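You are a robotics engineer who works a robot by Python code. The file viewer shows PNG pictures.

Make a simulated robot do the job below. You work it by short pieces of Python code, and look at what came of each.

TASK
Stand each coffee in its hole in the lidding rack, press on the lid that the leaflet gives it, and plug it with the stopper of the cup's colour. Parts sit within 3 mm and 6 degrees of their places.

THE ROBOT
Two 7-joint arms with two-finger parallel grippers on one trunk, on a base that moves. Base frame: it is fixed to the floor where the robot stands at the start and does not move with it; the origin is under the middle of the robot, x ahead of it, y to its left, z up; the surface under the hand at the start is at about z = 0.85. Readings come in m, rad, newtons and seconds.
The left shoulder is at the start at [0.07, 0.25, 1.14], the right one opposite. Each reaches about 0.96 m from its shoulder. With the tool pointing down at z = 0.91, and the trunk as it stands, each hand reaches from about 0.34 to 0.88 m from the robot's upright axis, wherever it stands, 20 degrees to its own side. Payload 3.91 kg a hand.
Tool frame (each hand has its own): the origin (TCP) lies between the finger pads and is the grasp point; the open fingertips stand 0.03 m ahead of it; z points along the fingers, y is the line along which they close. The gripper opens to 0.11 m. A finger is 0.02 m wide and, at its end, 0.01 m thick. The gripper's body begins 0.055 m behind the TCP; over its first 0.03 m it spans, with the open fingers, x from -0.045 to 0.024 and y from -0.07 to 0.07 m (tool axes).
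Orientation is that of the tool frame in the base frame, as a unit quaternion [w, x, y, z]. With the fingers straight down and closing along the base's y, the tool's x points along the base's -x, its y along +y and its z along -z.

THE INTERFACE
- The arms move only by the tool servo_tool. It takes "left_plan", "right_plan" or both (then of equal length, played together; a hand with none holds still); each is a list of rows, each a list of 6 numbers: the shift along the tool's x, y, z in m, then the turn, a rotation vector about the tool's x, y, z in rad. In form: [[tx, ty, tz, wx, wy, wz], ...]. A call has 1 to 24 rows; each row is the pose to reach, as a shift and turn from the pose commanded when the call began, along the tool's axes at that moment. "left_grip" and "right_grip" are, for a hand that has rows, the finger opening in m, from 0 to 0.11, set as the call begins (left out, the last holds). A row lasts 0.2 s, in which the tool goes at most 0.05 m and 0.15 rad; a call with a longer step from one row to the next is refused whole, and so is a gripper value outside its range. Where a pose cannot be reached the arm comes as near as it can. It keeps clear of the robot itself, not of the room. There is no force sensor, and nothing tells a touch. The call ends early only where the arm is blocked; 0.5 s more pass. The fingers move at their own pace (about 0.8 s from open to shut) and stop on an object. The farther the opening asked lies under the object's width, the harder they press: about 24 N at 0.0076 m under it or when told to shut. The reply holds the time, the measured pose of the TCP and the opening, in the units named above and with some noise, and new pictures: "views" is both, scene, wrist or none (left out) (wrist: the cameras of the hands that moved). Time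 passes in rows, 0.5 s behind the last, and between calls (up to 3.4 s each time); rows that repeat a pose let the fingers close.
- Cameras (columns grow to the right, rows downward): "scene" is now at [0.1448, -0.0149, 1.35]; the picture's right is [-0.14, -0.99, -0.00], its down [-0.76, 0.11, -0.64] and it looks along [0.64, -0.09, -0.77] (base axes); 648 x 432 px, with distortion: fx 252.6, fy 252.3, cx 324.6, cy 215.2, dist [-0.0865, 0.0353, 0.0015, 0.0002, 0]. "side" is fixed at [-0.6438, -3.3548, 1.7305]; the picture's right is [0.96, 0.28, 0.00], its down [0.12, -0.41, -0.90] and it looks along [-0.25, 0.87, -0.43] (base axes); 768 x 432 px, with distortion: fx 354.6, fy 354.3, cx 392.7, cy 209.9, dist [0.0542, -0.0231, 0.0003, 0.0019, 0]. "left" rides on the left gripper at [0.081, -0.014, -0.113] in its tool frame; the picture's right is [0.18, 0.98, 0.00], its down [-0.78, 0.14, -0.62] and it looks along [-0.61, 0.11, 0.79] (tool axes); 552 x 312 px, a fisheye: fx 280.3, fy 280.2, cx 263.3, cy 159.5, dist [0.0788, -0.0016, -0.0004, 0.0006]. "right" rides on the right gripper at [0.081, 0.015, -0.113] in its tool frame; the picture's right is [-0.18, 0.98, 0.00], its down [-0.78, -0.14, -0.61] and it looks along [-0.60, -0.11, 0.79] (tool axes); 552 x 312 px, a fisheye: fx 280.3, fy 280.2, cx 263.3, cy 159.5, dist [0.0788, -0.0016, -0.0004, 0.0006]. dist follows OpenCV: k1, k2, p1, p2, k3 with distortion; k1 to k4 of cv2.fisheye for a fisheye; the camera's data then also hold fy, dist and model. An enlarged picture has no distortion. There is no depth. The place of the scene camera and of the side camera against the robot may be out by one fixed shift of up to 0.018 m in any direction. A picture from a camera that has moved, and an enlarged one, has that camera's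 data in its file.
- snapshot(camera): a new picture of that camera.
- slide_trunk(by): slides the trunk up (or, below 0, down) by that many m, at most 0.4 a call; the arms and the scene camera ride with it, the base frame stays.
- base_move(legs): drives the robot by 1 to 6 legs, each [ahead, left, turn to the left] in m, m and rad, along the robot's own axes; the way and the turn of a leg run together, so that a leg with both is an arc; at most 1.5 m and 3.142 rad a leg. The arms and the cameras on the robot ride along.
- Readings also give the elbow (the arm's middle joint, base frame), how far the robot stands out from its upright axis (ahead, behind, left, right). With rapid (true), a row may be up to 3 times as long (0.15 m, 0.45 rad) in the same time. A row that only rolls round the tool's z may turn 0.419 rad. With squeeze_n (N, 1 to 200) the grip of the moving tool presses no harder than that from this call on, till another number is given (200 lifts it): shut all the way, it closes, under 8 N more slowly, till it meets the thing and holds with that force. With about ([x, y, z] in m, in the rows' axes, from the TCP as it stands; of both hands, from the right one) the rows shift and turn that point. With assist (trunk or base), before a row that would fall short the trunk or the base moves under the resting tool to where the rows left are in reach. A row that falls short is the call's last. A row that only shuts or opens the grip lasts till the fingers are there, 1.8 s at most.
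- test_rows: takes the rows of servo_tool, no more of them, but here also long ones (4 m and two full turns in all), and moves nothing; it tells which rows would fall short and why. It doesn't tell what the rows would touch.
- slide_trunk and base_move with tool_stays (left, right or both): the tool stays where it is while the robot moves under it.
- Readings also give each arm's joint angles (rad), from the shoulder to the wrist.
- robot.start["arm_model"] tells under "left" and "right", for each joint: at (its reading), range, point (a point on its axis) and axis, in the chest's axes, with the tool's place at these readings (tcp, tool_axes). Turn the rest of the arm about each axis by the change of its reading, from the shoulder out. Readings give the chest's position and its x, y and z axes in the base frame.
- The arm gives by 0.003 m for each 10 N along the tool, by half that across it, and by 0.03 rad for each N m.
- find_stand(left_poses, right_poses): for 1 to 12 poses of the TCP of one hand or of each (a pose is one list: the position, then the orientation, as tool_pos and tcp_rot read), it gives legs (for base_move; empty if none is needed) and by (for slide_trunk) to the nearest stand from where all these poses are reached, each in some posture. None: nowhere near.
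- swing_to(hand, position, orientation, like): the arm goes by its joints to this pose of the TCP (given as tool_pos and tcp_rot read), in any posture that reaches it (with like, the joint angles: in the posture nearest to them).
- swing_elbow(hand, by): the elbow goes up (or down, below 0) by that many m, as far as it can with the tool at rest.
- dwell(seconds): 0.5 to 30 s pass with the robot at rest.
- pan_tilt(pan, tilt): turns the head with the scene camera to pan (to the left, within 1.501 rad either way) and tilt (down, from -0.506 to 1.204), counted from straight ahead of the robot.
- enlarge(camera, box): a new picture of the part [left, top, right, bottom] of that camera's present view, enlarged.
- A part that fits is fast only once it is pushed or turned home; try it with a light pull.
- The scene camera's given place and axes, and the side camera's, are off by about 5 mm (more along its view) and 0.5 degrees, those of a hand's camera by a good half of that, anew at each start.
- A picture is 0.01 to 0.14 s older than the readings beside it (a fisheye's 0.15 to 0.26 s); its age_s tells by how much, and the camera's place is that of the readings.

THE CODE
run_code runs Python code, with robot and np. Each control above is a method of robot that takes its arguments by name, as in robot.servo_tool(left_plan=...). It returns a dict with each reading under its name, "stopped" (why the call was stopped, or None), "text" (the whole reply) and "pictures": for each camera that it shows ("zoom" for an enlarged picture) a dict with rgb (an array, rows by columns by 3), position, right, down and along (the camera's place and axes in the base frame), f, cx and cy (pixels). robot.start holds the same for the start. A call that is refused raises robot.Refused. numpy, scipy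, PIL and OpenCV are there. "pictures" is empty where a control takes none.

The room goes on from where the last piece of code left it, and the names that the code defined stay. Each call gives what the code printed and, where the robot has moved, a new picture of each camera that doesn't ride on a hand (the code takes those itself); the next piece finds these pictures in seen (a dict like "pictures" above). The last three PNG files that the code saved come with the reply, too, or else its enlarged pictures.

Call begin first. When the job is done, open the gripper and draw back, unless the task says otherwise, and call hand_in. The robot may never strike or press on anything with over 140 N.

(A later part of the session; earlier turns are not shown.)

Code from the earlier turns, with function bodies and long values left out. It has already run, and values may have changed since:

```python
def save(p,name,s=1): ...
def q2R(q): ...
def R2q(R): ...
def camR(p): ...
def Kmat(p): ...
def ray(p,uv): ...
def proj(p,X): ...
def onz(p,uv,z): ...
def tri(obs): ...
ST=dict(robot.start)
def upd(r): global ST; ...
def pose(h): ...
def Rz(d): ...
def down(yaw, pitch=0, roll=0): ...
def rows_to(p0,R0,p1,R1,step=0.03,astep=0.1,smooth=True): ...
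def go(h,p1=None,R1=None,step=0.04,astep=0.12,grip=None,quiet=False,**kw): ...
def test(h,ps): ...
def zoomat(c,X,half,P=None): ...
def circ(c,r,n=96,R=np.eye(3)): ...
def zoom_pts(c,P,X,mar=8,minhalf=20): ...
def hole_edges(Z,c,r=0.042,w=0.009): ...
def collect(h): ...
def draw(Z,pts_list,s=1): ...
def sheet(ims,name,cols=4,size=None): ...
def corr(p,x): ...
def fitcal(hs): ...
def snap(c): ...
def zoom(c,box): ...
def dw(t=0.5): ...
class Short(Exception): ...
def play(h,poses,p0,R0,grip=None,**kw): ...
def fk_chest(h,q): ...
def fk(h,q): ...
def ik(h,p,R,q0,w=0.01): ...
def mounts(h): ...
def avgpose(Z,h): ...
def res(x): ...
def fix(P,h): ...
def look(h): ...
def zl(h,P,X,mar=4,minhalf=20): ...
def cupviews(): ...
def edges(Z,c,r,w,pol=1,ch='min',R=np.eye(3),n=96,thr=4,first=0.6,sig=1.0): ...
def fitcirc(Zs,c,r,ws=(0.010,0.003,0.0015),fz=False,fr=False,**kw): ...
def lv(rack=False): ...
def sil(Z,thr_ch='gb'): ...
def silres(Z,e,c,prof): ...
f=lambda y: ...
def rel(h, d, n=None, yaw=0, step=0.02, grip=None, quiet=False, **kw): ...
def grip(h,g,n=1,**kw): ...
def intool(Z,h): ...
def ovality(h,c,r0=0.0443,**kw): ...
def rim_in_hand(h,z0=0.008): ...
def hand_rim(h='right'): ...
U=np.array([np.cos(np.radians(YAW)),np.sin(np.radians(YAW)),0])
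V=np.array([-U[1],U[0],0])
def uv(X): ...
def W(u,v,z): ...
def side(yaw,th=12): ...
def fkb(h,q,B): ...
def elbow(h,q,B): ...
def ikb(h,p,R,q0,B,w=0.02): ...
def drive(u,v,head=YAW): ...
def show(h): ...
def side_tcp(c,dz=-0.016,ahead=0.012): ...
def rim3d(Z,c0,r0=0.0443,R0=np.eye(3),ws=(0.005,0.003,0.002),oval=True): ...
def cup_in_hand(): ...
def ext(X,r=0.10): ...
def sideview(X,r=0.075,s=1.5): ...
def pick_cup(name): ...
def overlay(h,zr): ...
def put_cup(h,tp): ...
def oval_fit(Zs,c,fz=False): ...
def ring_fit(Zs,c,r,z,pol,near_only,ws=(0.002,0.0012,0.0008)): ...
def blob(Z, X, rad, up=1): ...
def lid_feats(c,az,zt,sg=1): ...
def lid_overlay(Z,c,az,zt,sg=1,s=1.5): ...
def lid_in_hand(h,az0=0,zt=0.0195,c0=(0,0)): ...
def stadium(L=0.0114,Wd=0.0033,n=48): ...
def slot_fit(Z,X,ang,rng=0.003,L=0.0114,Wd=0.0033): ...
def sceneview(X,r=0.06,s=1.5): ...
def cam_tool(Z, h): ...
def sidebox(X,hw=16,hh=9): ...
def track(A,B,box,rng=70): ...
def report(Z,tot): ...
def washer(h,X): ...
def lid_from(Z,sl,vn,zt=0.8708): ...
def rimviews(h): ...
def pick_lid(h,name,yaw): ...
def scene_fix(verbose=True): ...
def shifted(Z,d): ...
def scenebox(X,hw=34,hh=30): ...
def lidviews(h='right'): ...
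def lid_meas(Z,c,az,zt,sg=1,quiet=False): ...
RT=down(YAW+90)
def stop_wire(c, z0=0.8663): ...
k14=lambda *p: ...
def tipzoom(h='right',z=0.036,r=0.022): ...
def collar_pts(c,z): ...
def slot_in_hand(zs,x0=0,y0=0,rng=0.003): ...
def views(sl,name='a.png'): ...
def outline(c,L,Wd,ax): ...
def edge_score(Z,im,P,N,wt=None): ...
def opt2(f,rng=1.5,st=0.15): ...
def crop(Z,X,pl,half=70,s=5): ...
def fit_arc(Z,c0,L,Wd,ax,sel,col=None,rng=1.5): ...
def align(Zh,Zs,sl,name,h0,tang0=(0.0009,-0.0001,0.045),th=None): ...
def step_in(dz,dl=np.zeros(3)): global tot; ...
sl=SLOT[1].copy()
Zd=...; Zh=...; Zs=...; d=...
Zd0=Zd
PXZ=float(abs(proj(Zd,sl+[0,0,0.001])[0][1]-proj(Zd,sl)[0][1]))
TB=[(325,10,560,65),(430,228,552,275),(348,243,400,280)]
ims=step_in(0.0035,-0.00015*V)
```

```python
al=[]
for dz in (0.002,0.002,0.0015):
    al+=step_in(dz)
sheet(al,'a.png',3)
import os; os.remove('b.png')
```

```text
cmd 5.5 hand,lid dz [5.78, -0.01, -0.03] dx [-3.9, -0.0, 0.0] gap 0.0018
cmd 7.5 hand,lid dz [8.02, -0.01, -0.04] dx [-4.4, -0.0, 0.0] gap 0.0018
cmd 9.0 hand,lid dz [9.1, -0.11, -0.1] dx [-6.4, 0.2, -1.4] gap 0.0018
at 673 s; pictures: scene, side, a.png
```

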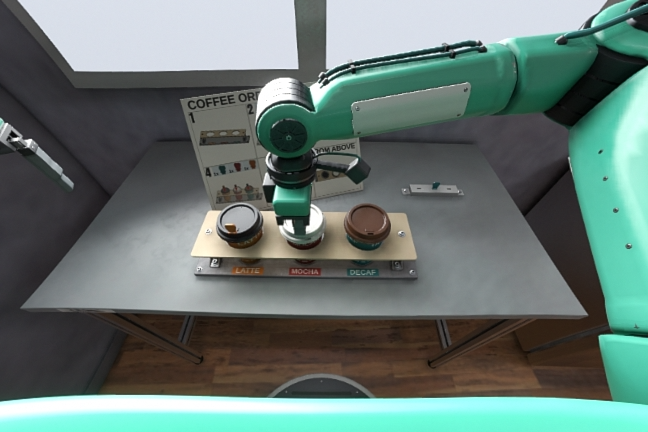

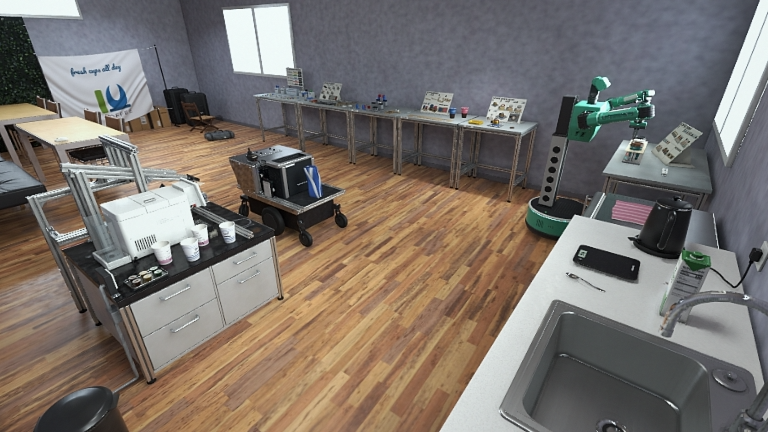

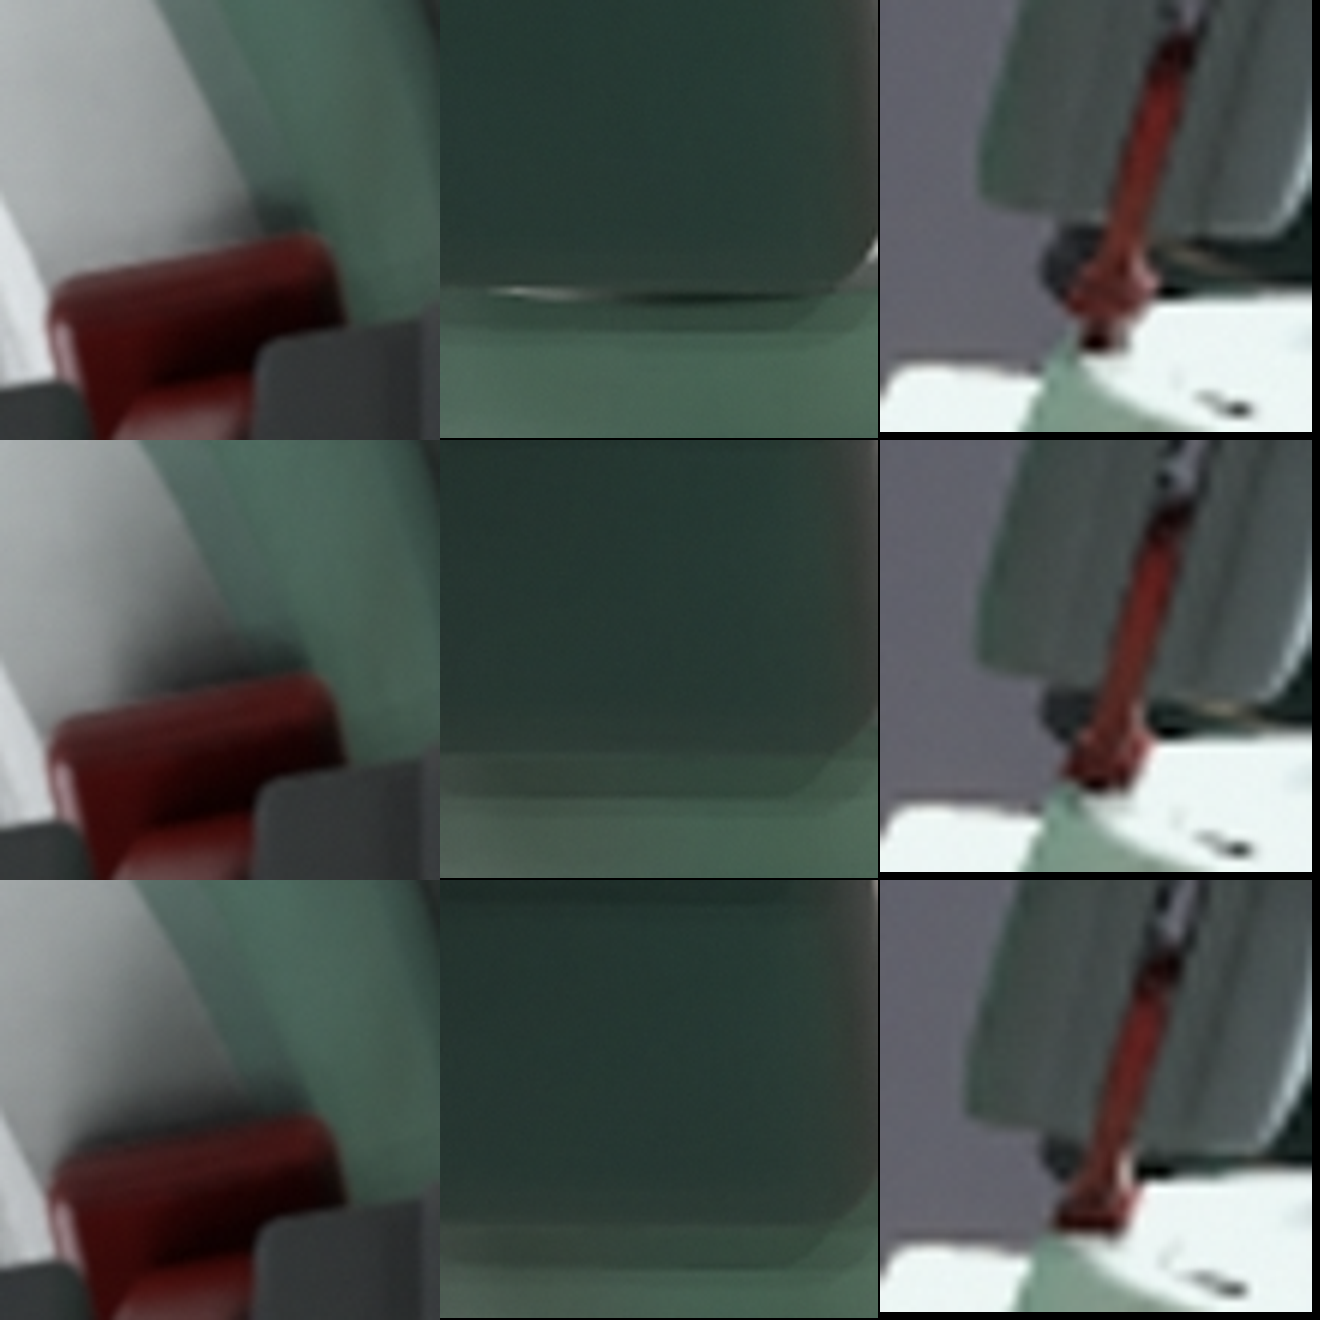

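```python
al=[]
for dz in (0.0015,0.0012,0.0014):
    al+=step_in(dz)
sheet(al,'a.png',3)
os.remove('b.png')
```

```text
cmd 10.5 hand,lid dz [9.18, -0.08, -0.08] dx [-6.2, 0.0, -1.2] gap 0.0018
cmd 11.7 hand,lid dz [9.19, -0.07, -0.08] dx [-6.2, 0.0, -1.1] gap 0.0018
cmd 13.1 hand,lid dz [9.23, -0.07, -0.06] dx [-6.3, -0.0, -1.1] gap 0.0018
at 676 s; pictures: scene, side, a.png
```

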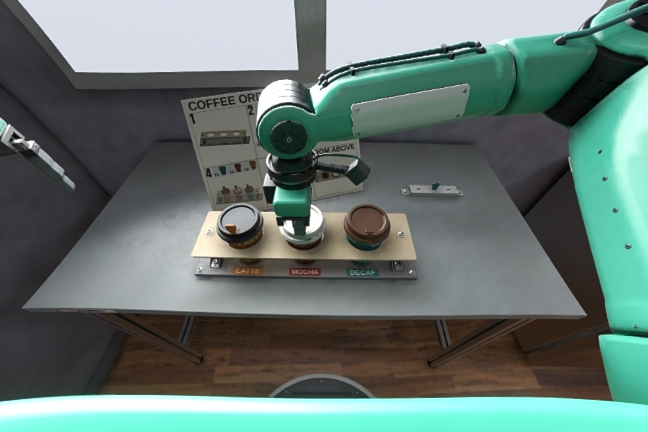

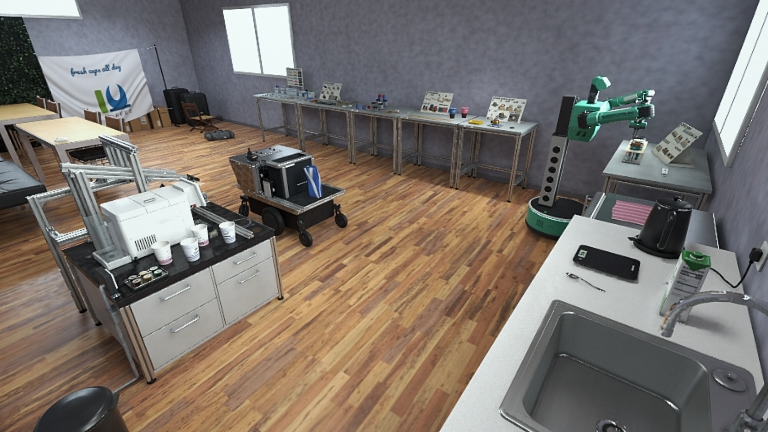

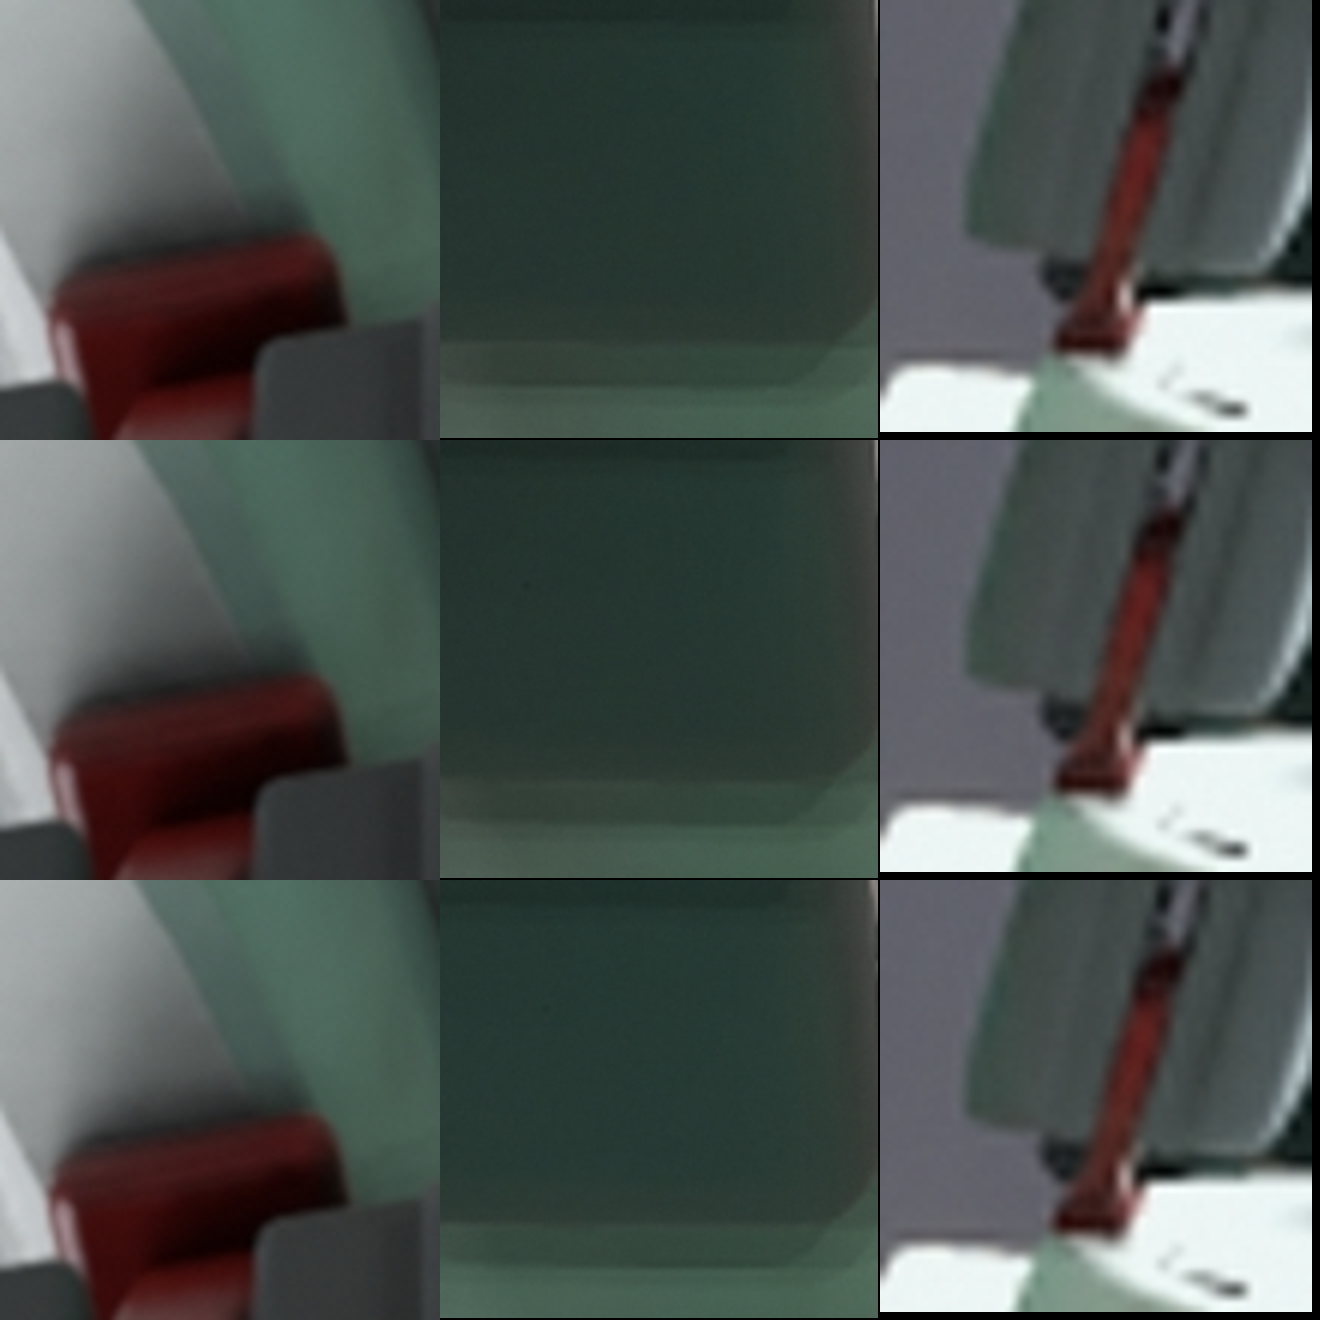

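```python
al=[]
for dz in (-0.0038,-0.0007,-0.0006):
    al+=step_in(dz)
sheet(al,'a.png',3)
os.remove('b.png')
```

```text
cmd 9.3 hand,lid dz [9.18, -0.03, -0.05] dx [-4.9, -0.0, -0.4] gap 0.0018
cmd 8.6 hand,lid dz [9.19, -0.03, -0.05] dx [-4.9, -0.0, -0.4] gap 0.0018
cmd 8.0 hand,lid dz [9.12, -0.03, -0.06] dx [-4.5, 0.0, -0.2] gap 0.0018
at 680 s; pictures: scene, side, a.png
```

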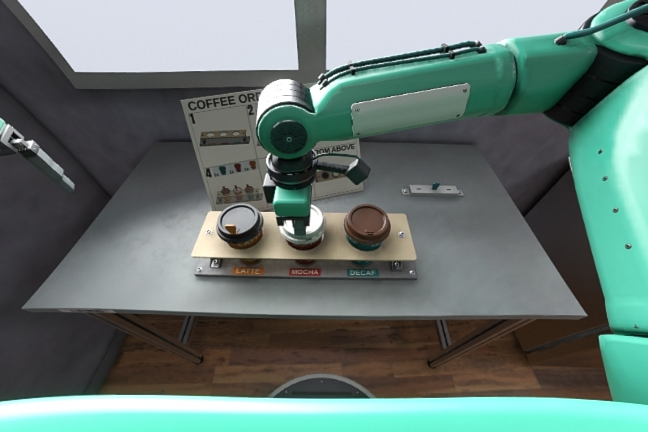

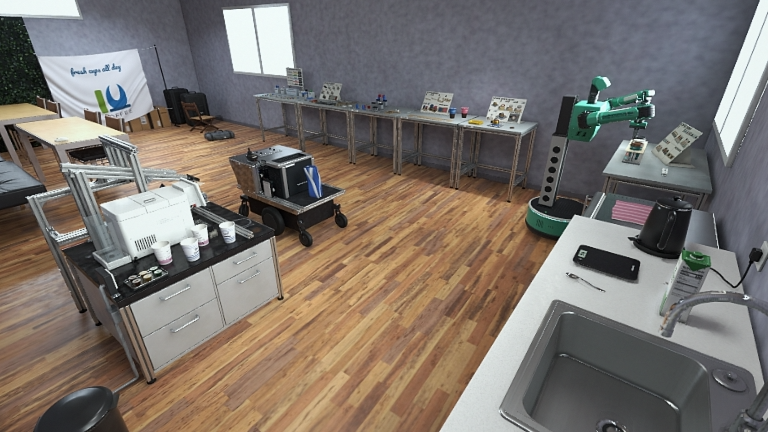

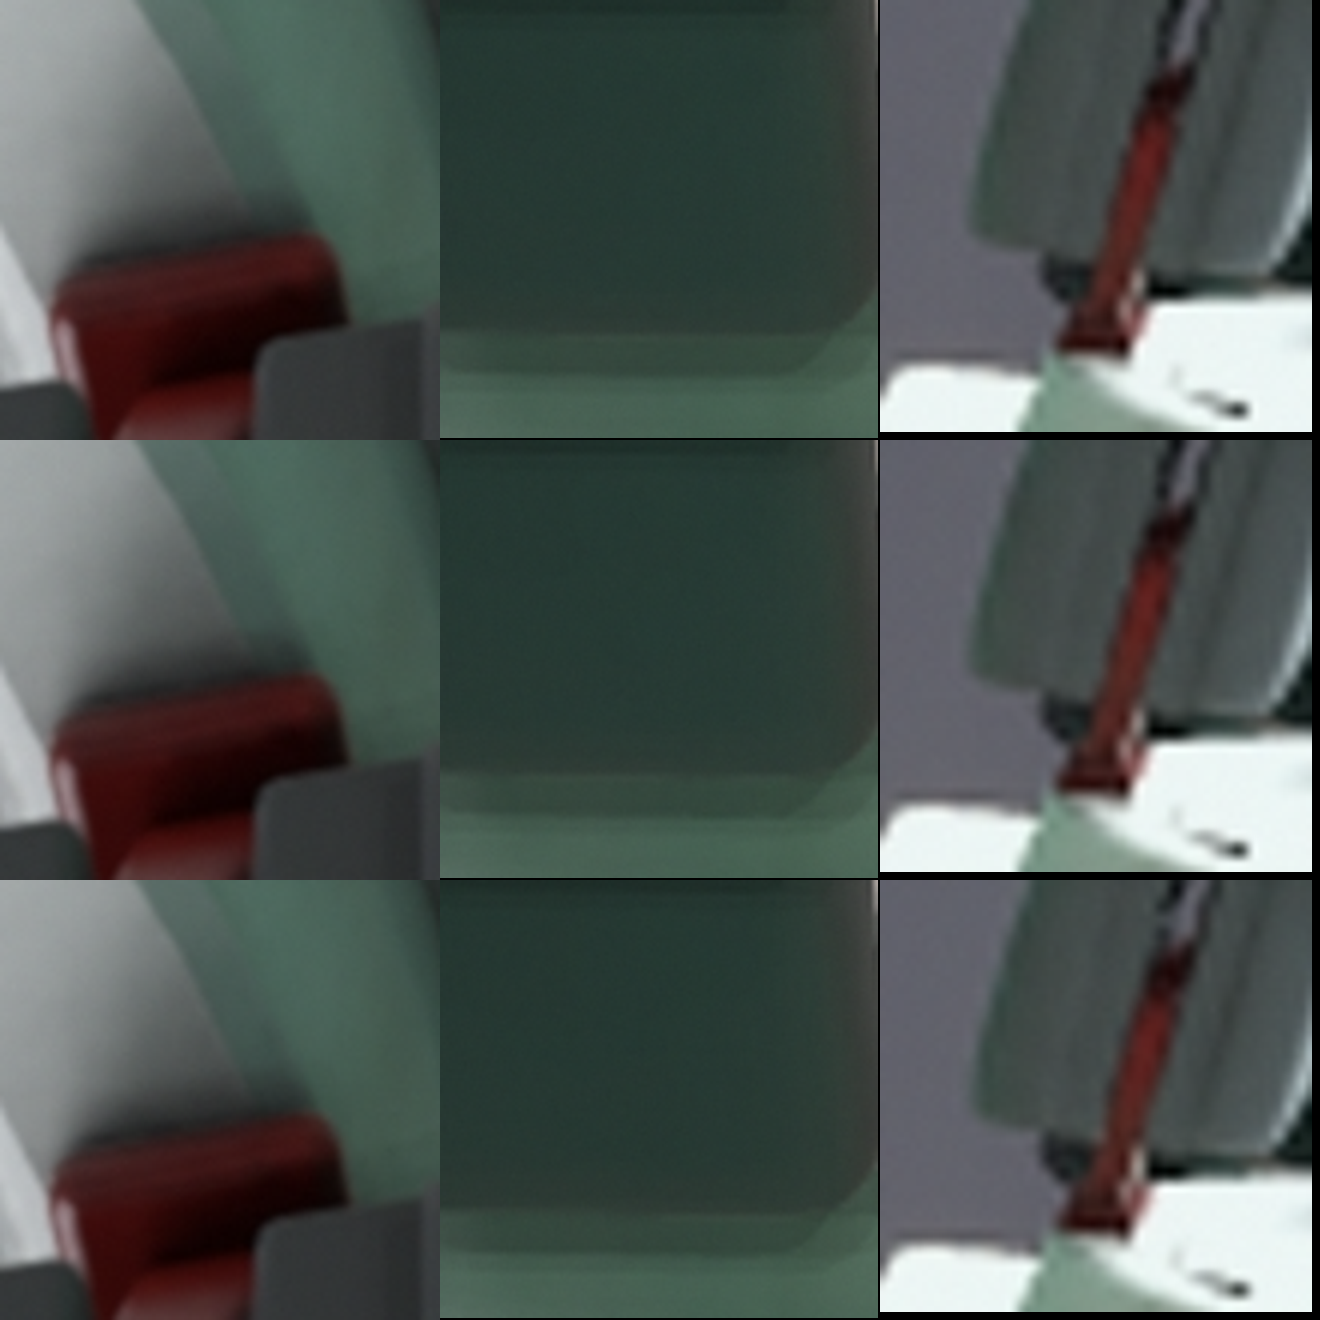

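```python
al=[]
for dz in (-0.0005,):
    al+=step_in(dz)
sheet(al,'a.png',3)
os.remove('b.png')
```

```text
cmd 7.5 hand,lid dz [9.12, -0.02, -0.06] dx [-4.5, 0.0, -0.2] gap 0.0018
at 680 s; pictures: scene, side, a.png
```

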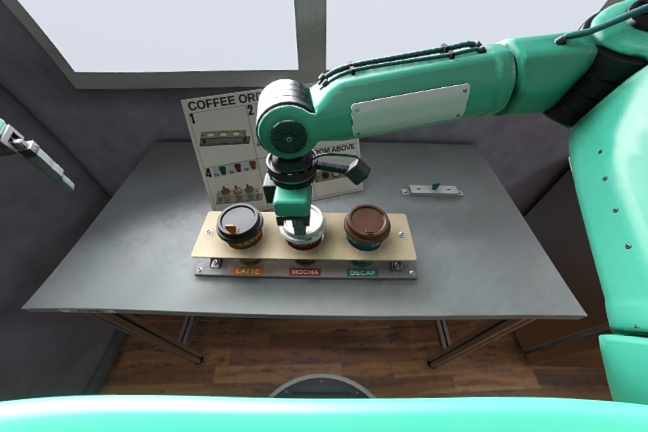

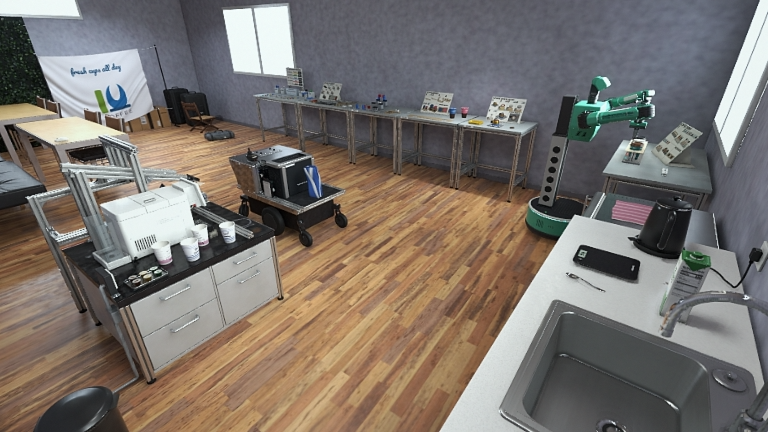

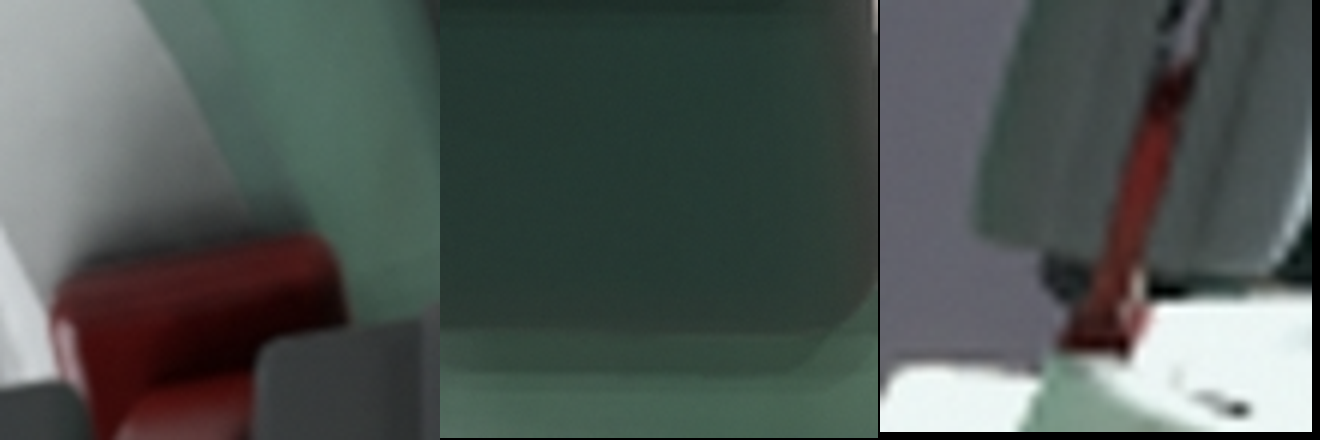

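```python
al=[]
for dz in (-0.0005,):
    al+=step_in(dz)
sheet(al,'a.png',3)
os.remove('b.png')
```

```text
cmd 7.0 hand,lid dz [8.76, -0.08, -0.27] dx [-4.0, 0.2, 0.1] gap 0.0019
at 681 s; pictures: scene, side, a.png
```

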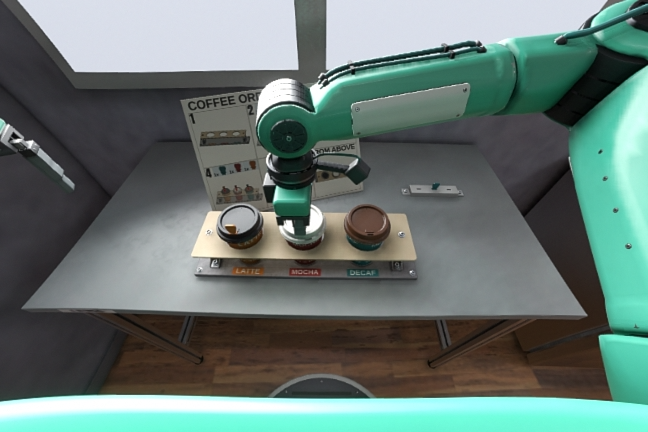

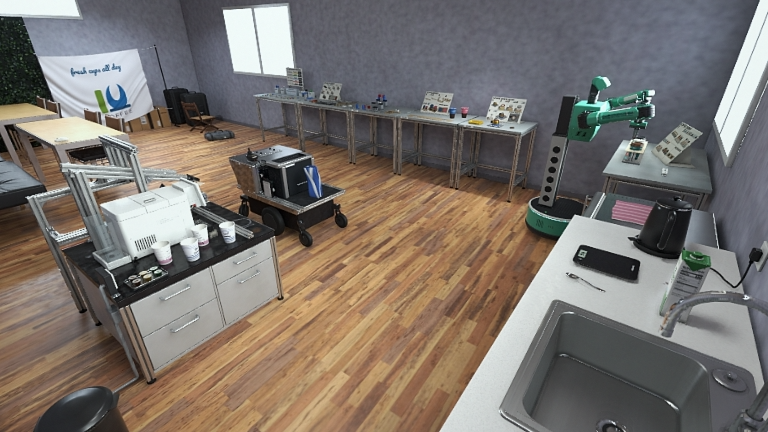

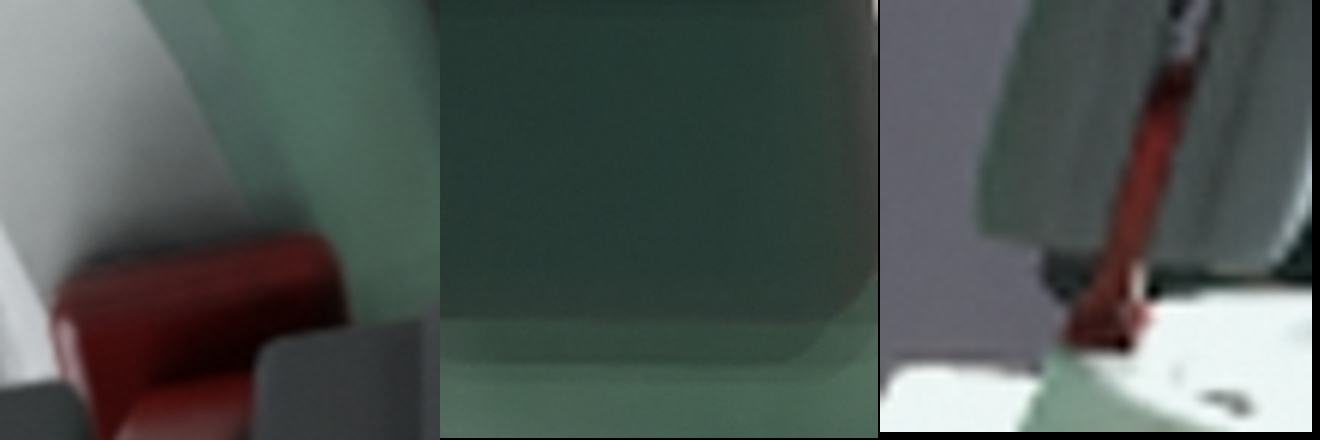

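```python
al=[]
for dz in (0.0042,-0.0016):
    al+=step_in(dz)
grip('right',0.016); dw()
Zh,Zd,Zs=views(sl,'b.png'); print([ (track(Zd0,Zd,b,30)[0]/PXZ).round(2) for b in TB])
rel('right',[0,0,0.035],step=0.008); dw()
Zh,Zd,Zs=views(sl,'b.png'); print([ (track(Zd0,Zd,b,30)[0]/PXZ).round(2) for b in TB[1:]])
```

```text
cmd 11.2 hand,lid dz [9.22, -0.01, -0.06] dx [-6.0, -1.0, -1.3] gap 0.0019
cmd 9.6 hand,lid dz [9.29, -0.04, -0.04] dx [-5.6, -0.6, -1.1] gap 0.0018
right xyz [0.4634 0.0527 1.0278] uv [0.4163 0.2102] ypr [69.8   0.16 -0.03] gap 0.0158 q [ 1.87  0.26 -1.68  2.    1.82 -1.43  0.14]
[array([-8.11,  9.38]), array([-0.35, -0.03], dtype=float32), array([-0.44, -0.12], dtype=float32)]
right xyz [0.4623 0.0547 1.0616] uv [0.4146 0.2117] ypr [69.8   0.16 -0.03] gap 0.0158 q [ 1.91  0.26 -1.62  1.98  1.88 -1.48  0.13]
[array([-0.35, -0.02], dtype=float32), array([-0.52, -0.01], dtype=float32)]
at 688 s; pictures: scene, side, b.png
```

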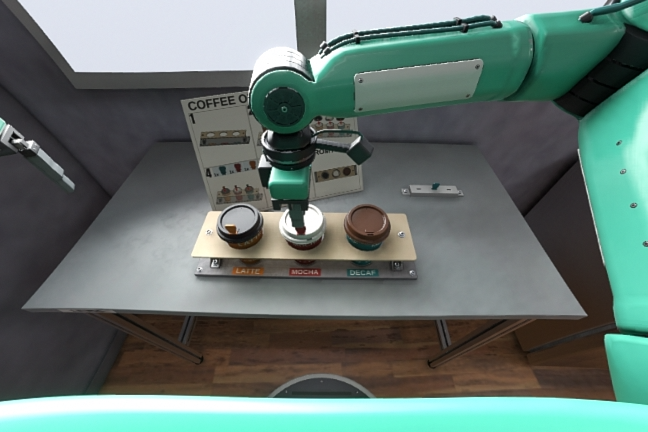

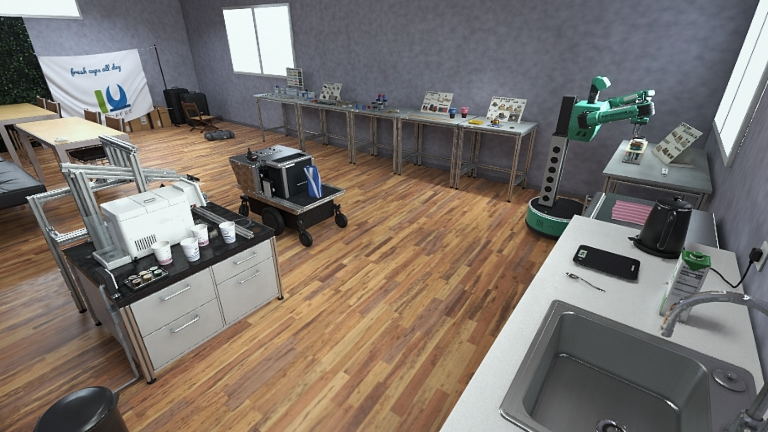

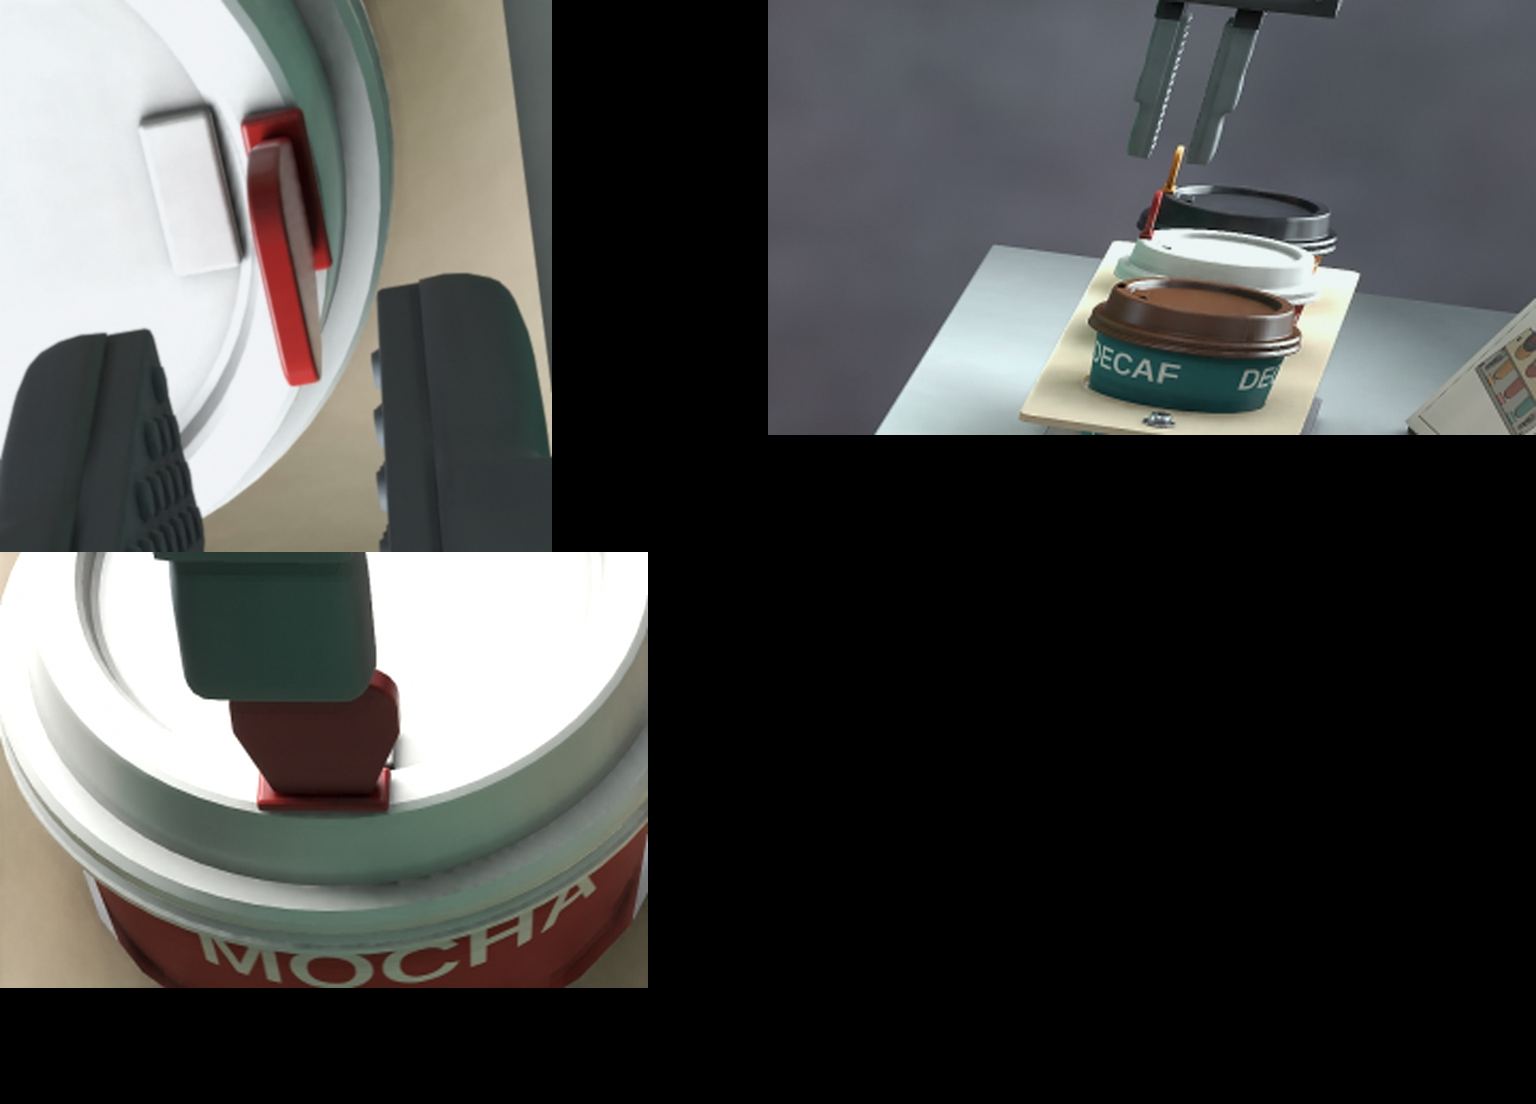

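```python
go('right',W(0.414,0.21,1.10),RT,quiet=True)
go('right',W(0.43,0.0,1.10),RT,grip=0.03,quiet=True)
go('right',W(0.62,-0.15,1.03),RT,quiet=True)
go('right',W(0.6716,-0.1505,0.945),RT,step=0.025,quiet=True)
go('right',W(0.6716,-0.1505,0.925),RT,step=0.012); dw()
p,R=pose('right'); print(uv(p))
T=tipzoom(z=0.05,r=0.022)
zc=p[2]-0.868
im=draw(T,[(proj(T,collar_pts([0,0],zc)),'red'),(proj(T,np.array([[0,0,z] for z in np.arange(zc-0.023,zc,0.002)])),'yellow')],2)
im.save('a.png')
```

```text
right xyz [ 0.5782 -0.3741  0.9241] uv [ 0.6721 -0.1503] ypr [69.8  -0.09 -0.07] gap 0.03 q [ 1.61  0.81 -1.74  1.44  1.61 -1.44 -0.93]
[[ 0.672  -0.1504  0.9241]]
at 698 s; pictures: scene, side, a.png
```

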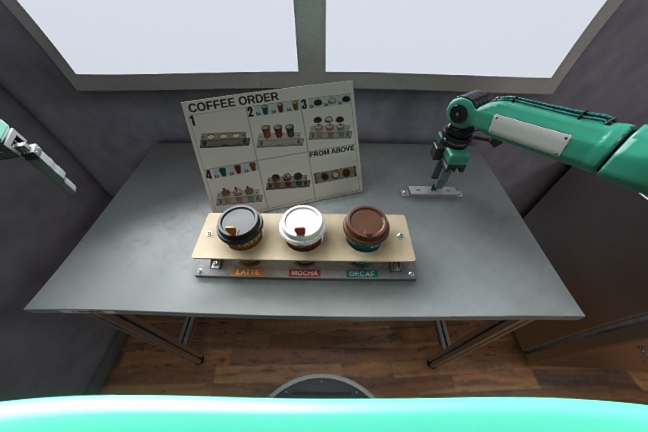

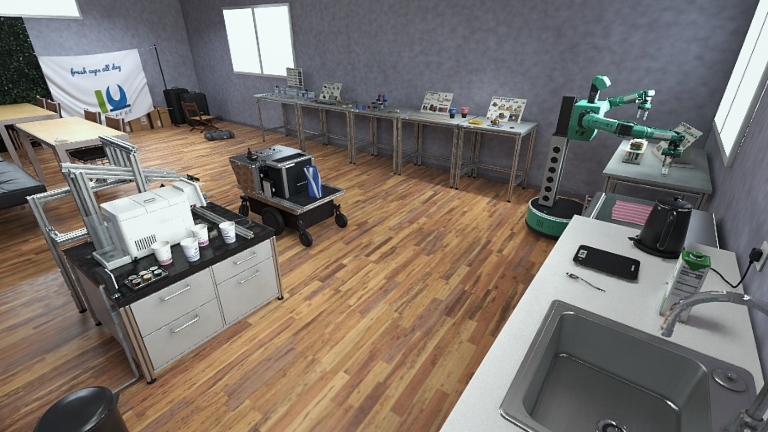

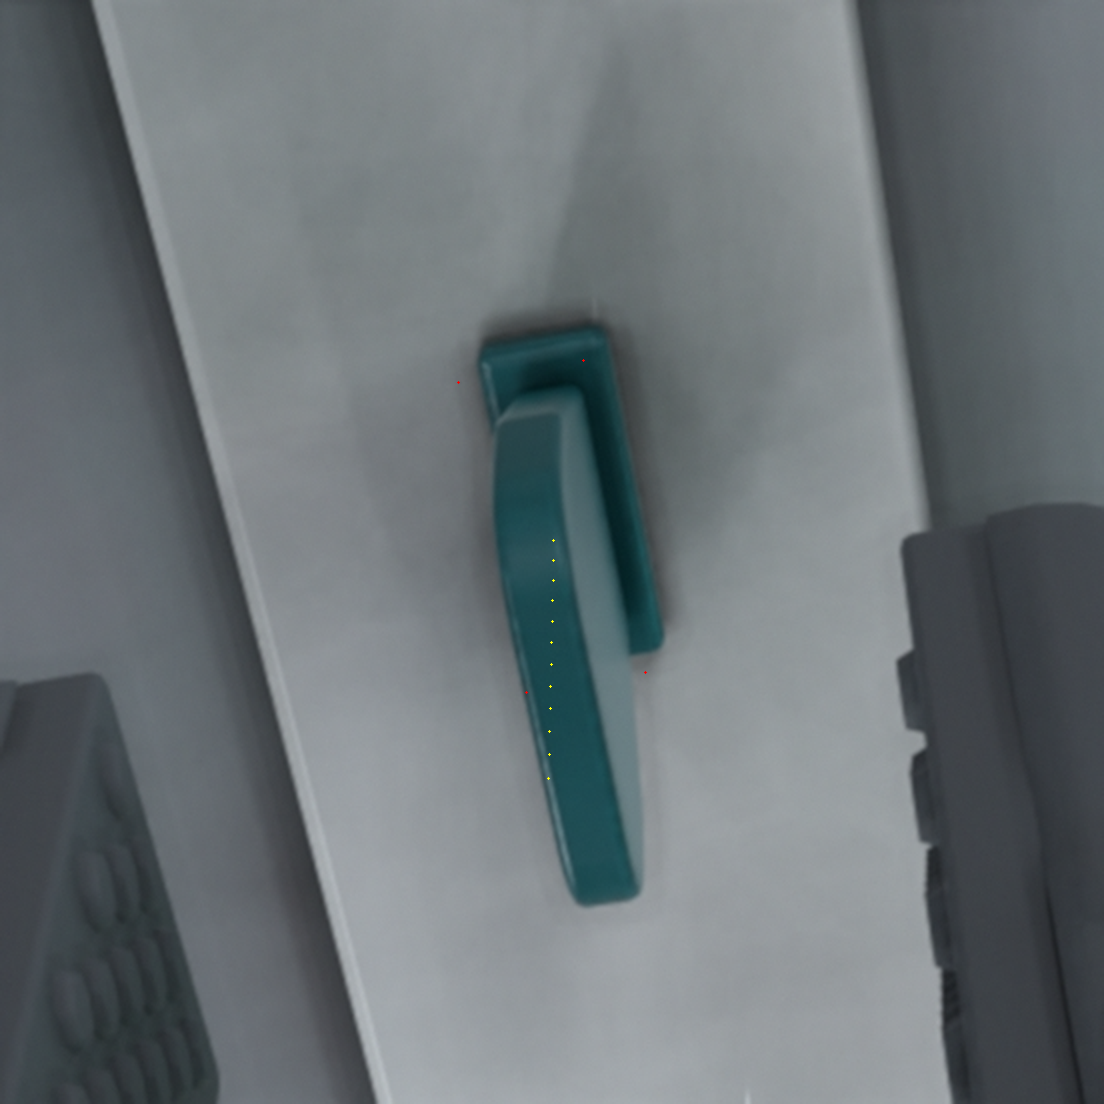

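```python
rel('right',-0.0007*V-0.0011*U+[0,0,-0.019],step=0.008); dw()
p,R=pose('right'); print(uv(p))
T=tipzoom(z=0.036,r=0.022)
zc=p[2]-0.868
im=draw(T,[(proj(T,collar_pts([0,0],zc)),'red'),(proj(T,np.array([[0,0,z] for z in np.arange(zc-0.023,zc,0.002)])),'yellow')],2)
im.save('a.png')
```

```text
right xyz [ 0.576  -0.3743  0.9067] uv [ 0.6701 -0.1512] ypr [69.8  -0.09 -0.07] gap 0.03 q [ 1.58  0.81 -1.74  1.44  1.6  -1.41 -0.93]
[[ 0.67   -0.1511  0.9067]]
at 699 s; pictures: scene, side, a.png
```

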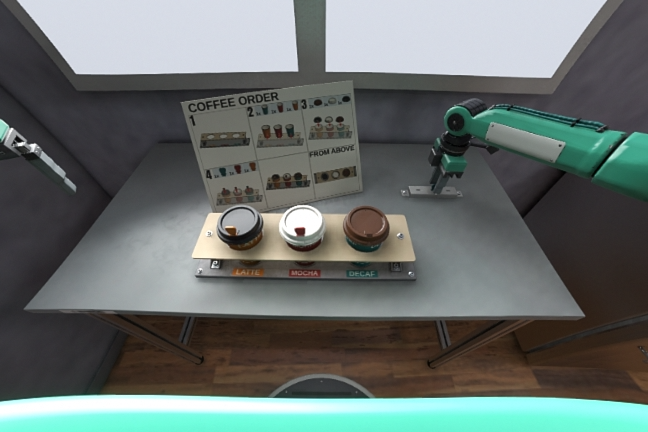

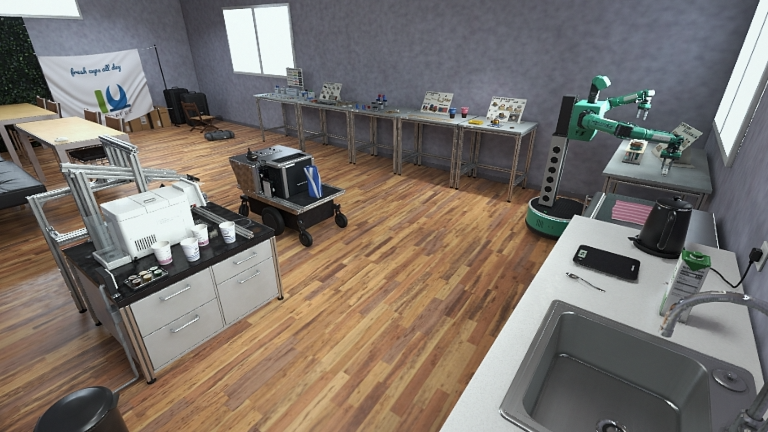

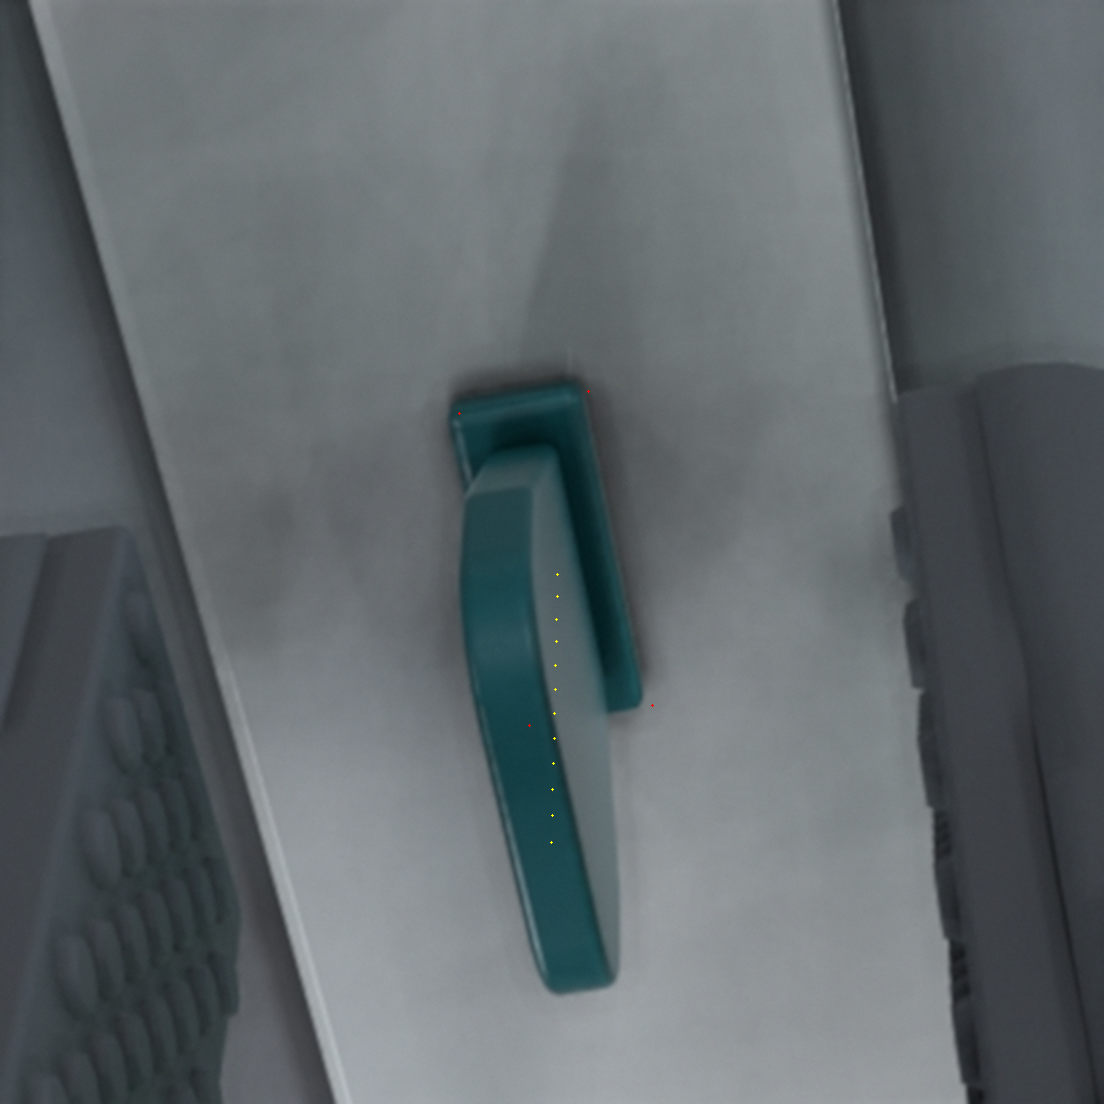

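```python
rel('right',[0,0,-0.001],step=0.008,quiet=True)
grip('right',0.009); dw()
T0=tipzoom()
grip('right',0.0); dw()
T1=tipzoom()
print(ST['right_finger_gap'])
rel('right',[0,0,0.012],step=0.003); dw()
T2=tipzoom()
rel('right',[0,0,0.03],step=0.012); dw()
T3=tipzoom()
sheet([T0,T1,T2,T3],'a.png',2)
```

```text
right xyz [ 0.5766 -0.372   0.9069] uv [ 0.6698 -0.1489] ypr [69.38  0.41  0.01] gap 0.0097 q [ 1.58  0.81 -1.74  1.44  1.59 -1.41 -0.92]
right xyz [ 0.5766 -0.3719  0.9065] uv [ 0.6698 -0.1488] ypr [69.38  0.35  0.1 ] gap 0.0023 q [ 1.58  0.81 -1.74  1.44  1.59 -1.41 -0.92]
0.0017
right xyz [ 0.578  -0.3747  0.9182] uv [ 0.6721 -0.1509] ypr [69.38  0.35  0.1 ] gap 0.0017 q [ 1.59  0.81 -1.73  1.45  1.6  -1.43 -0.92]
right xyz [ 0.5765 -0.3736  0.9474] uv [ 0.6703 -0.1504] ypr [69.38  0.35  0.1 ] gap 0.0017 q [ 1.66  0.82 -1.76  1.46  1.64 -1.46 -0.92]
at 706 s; pictures: scene, side, a.png
```

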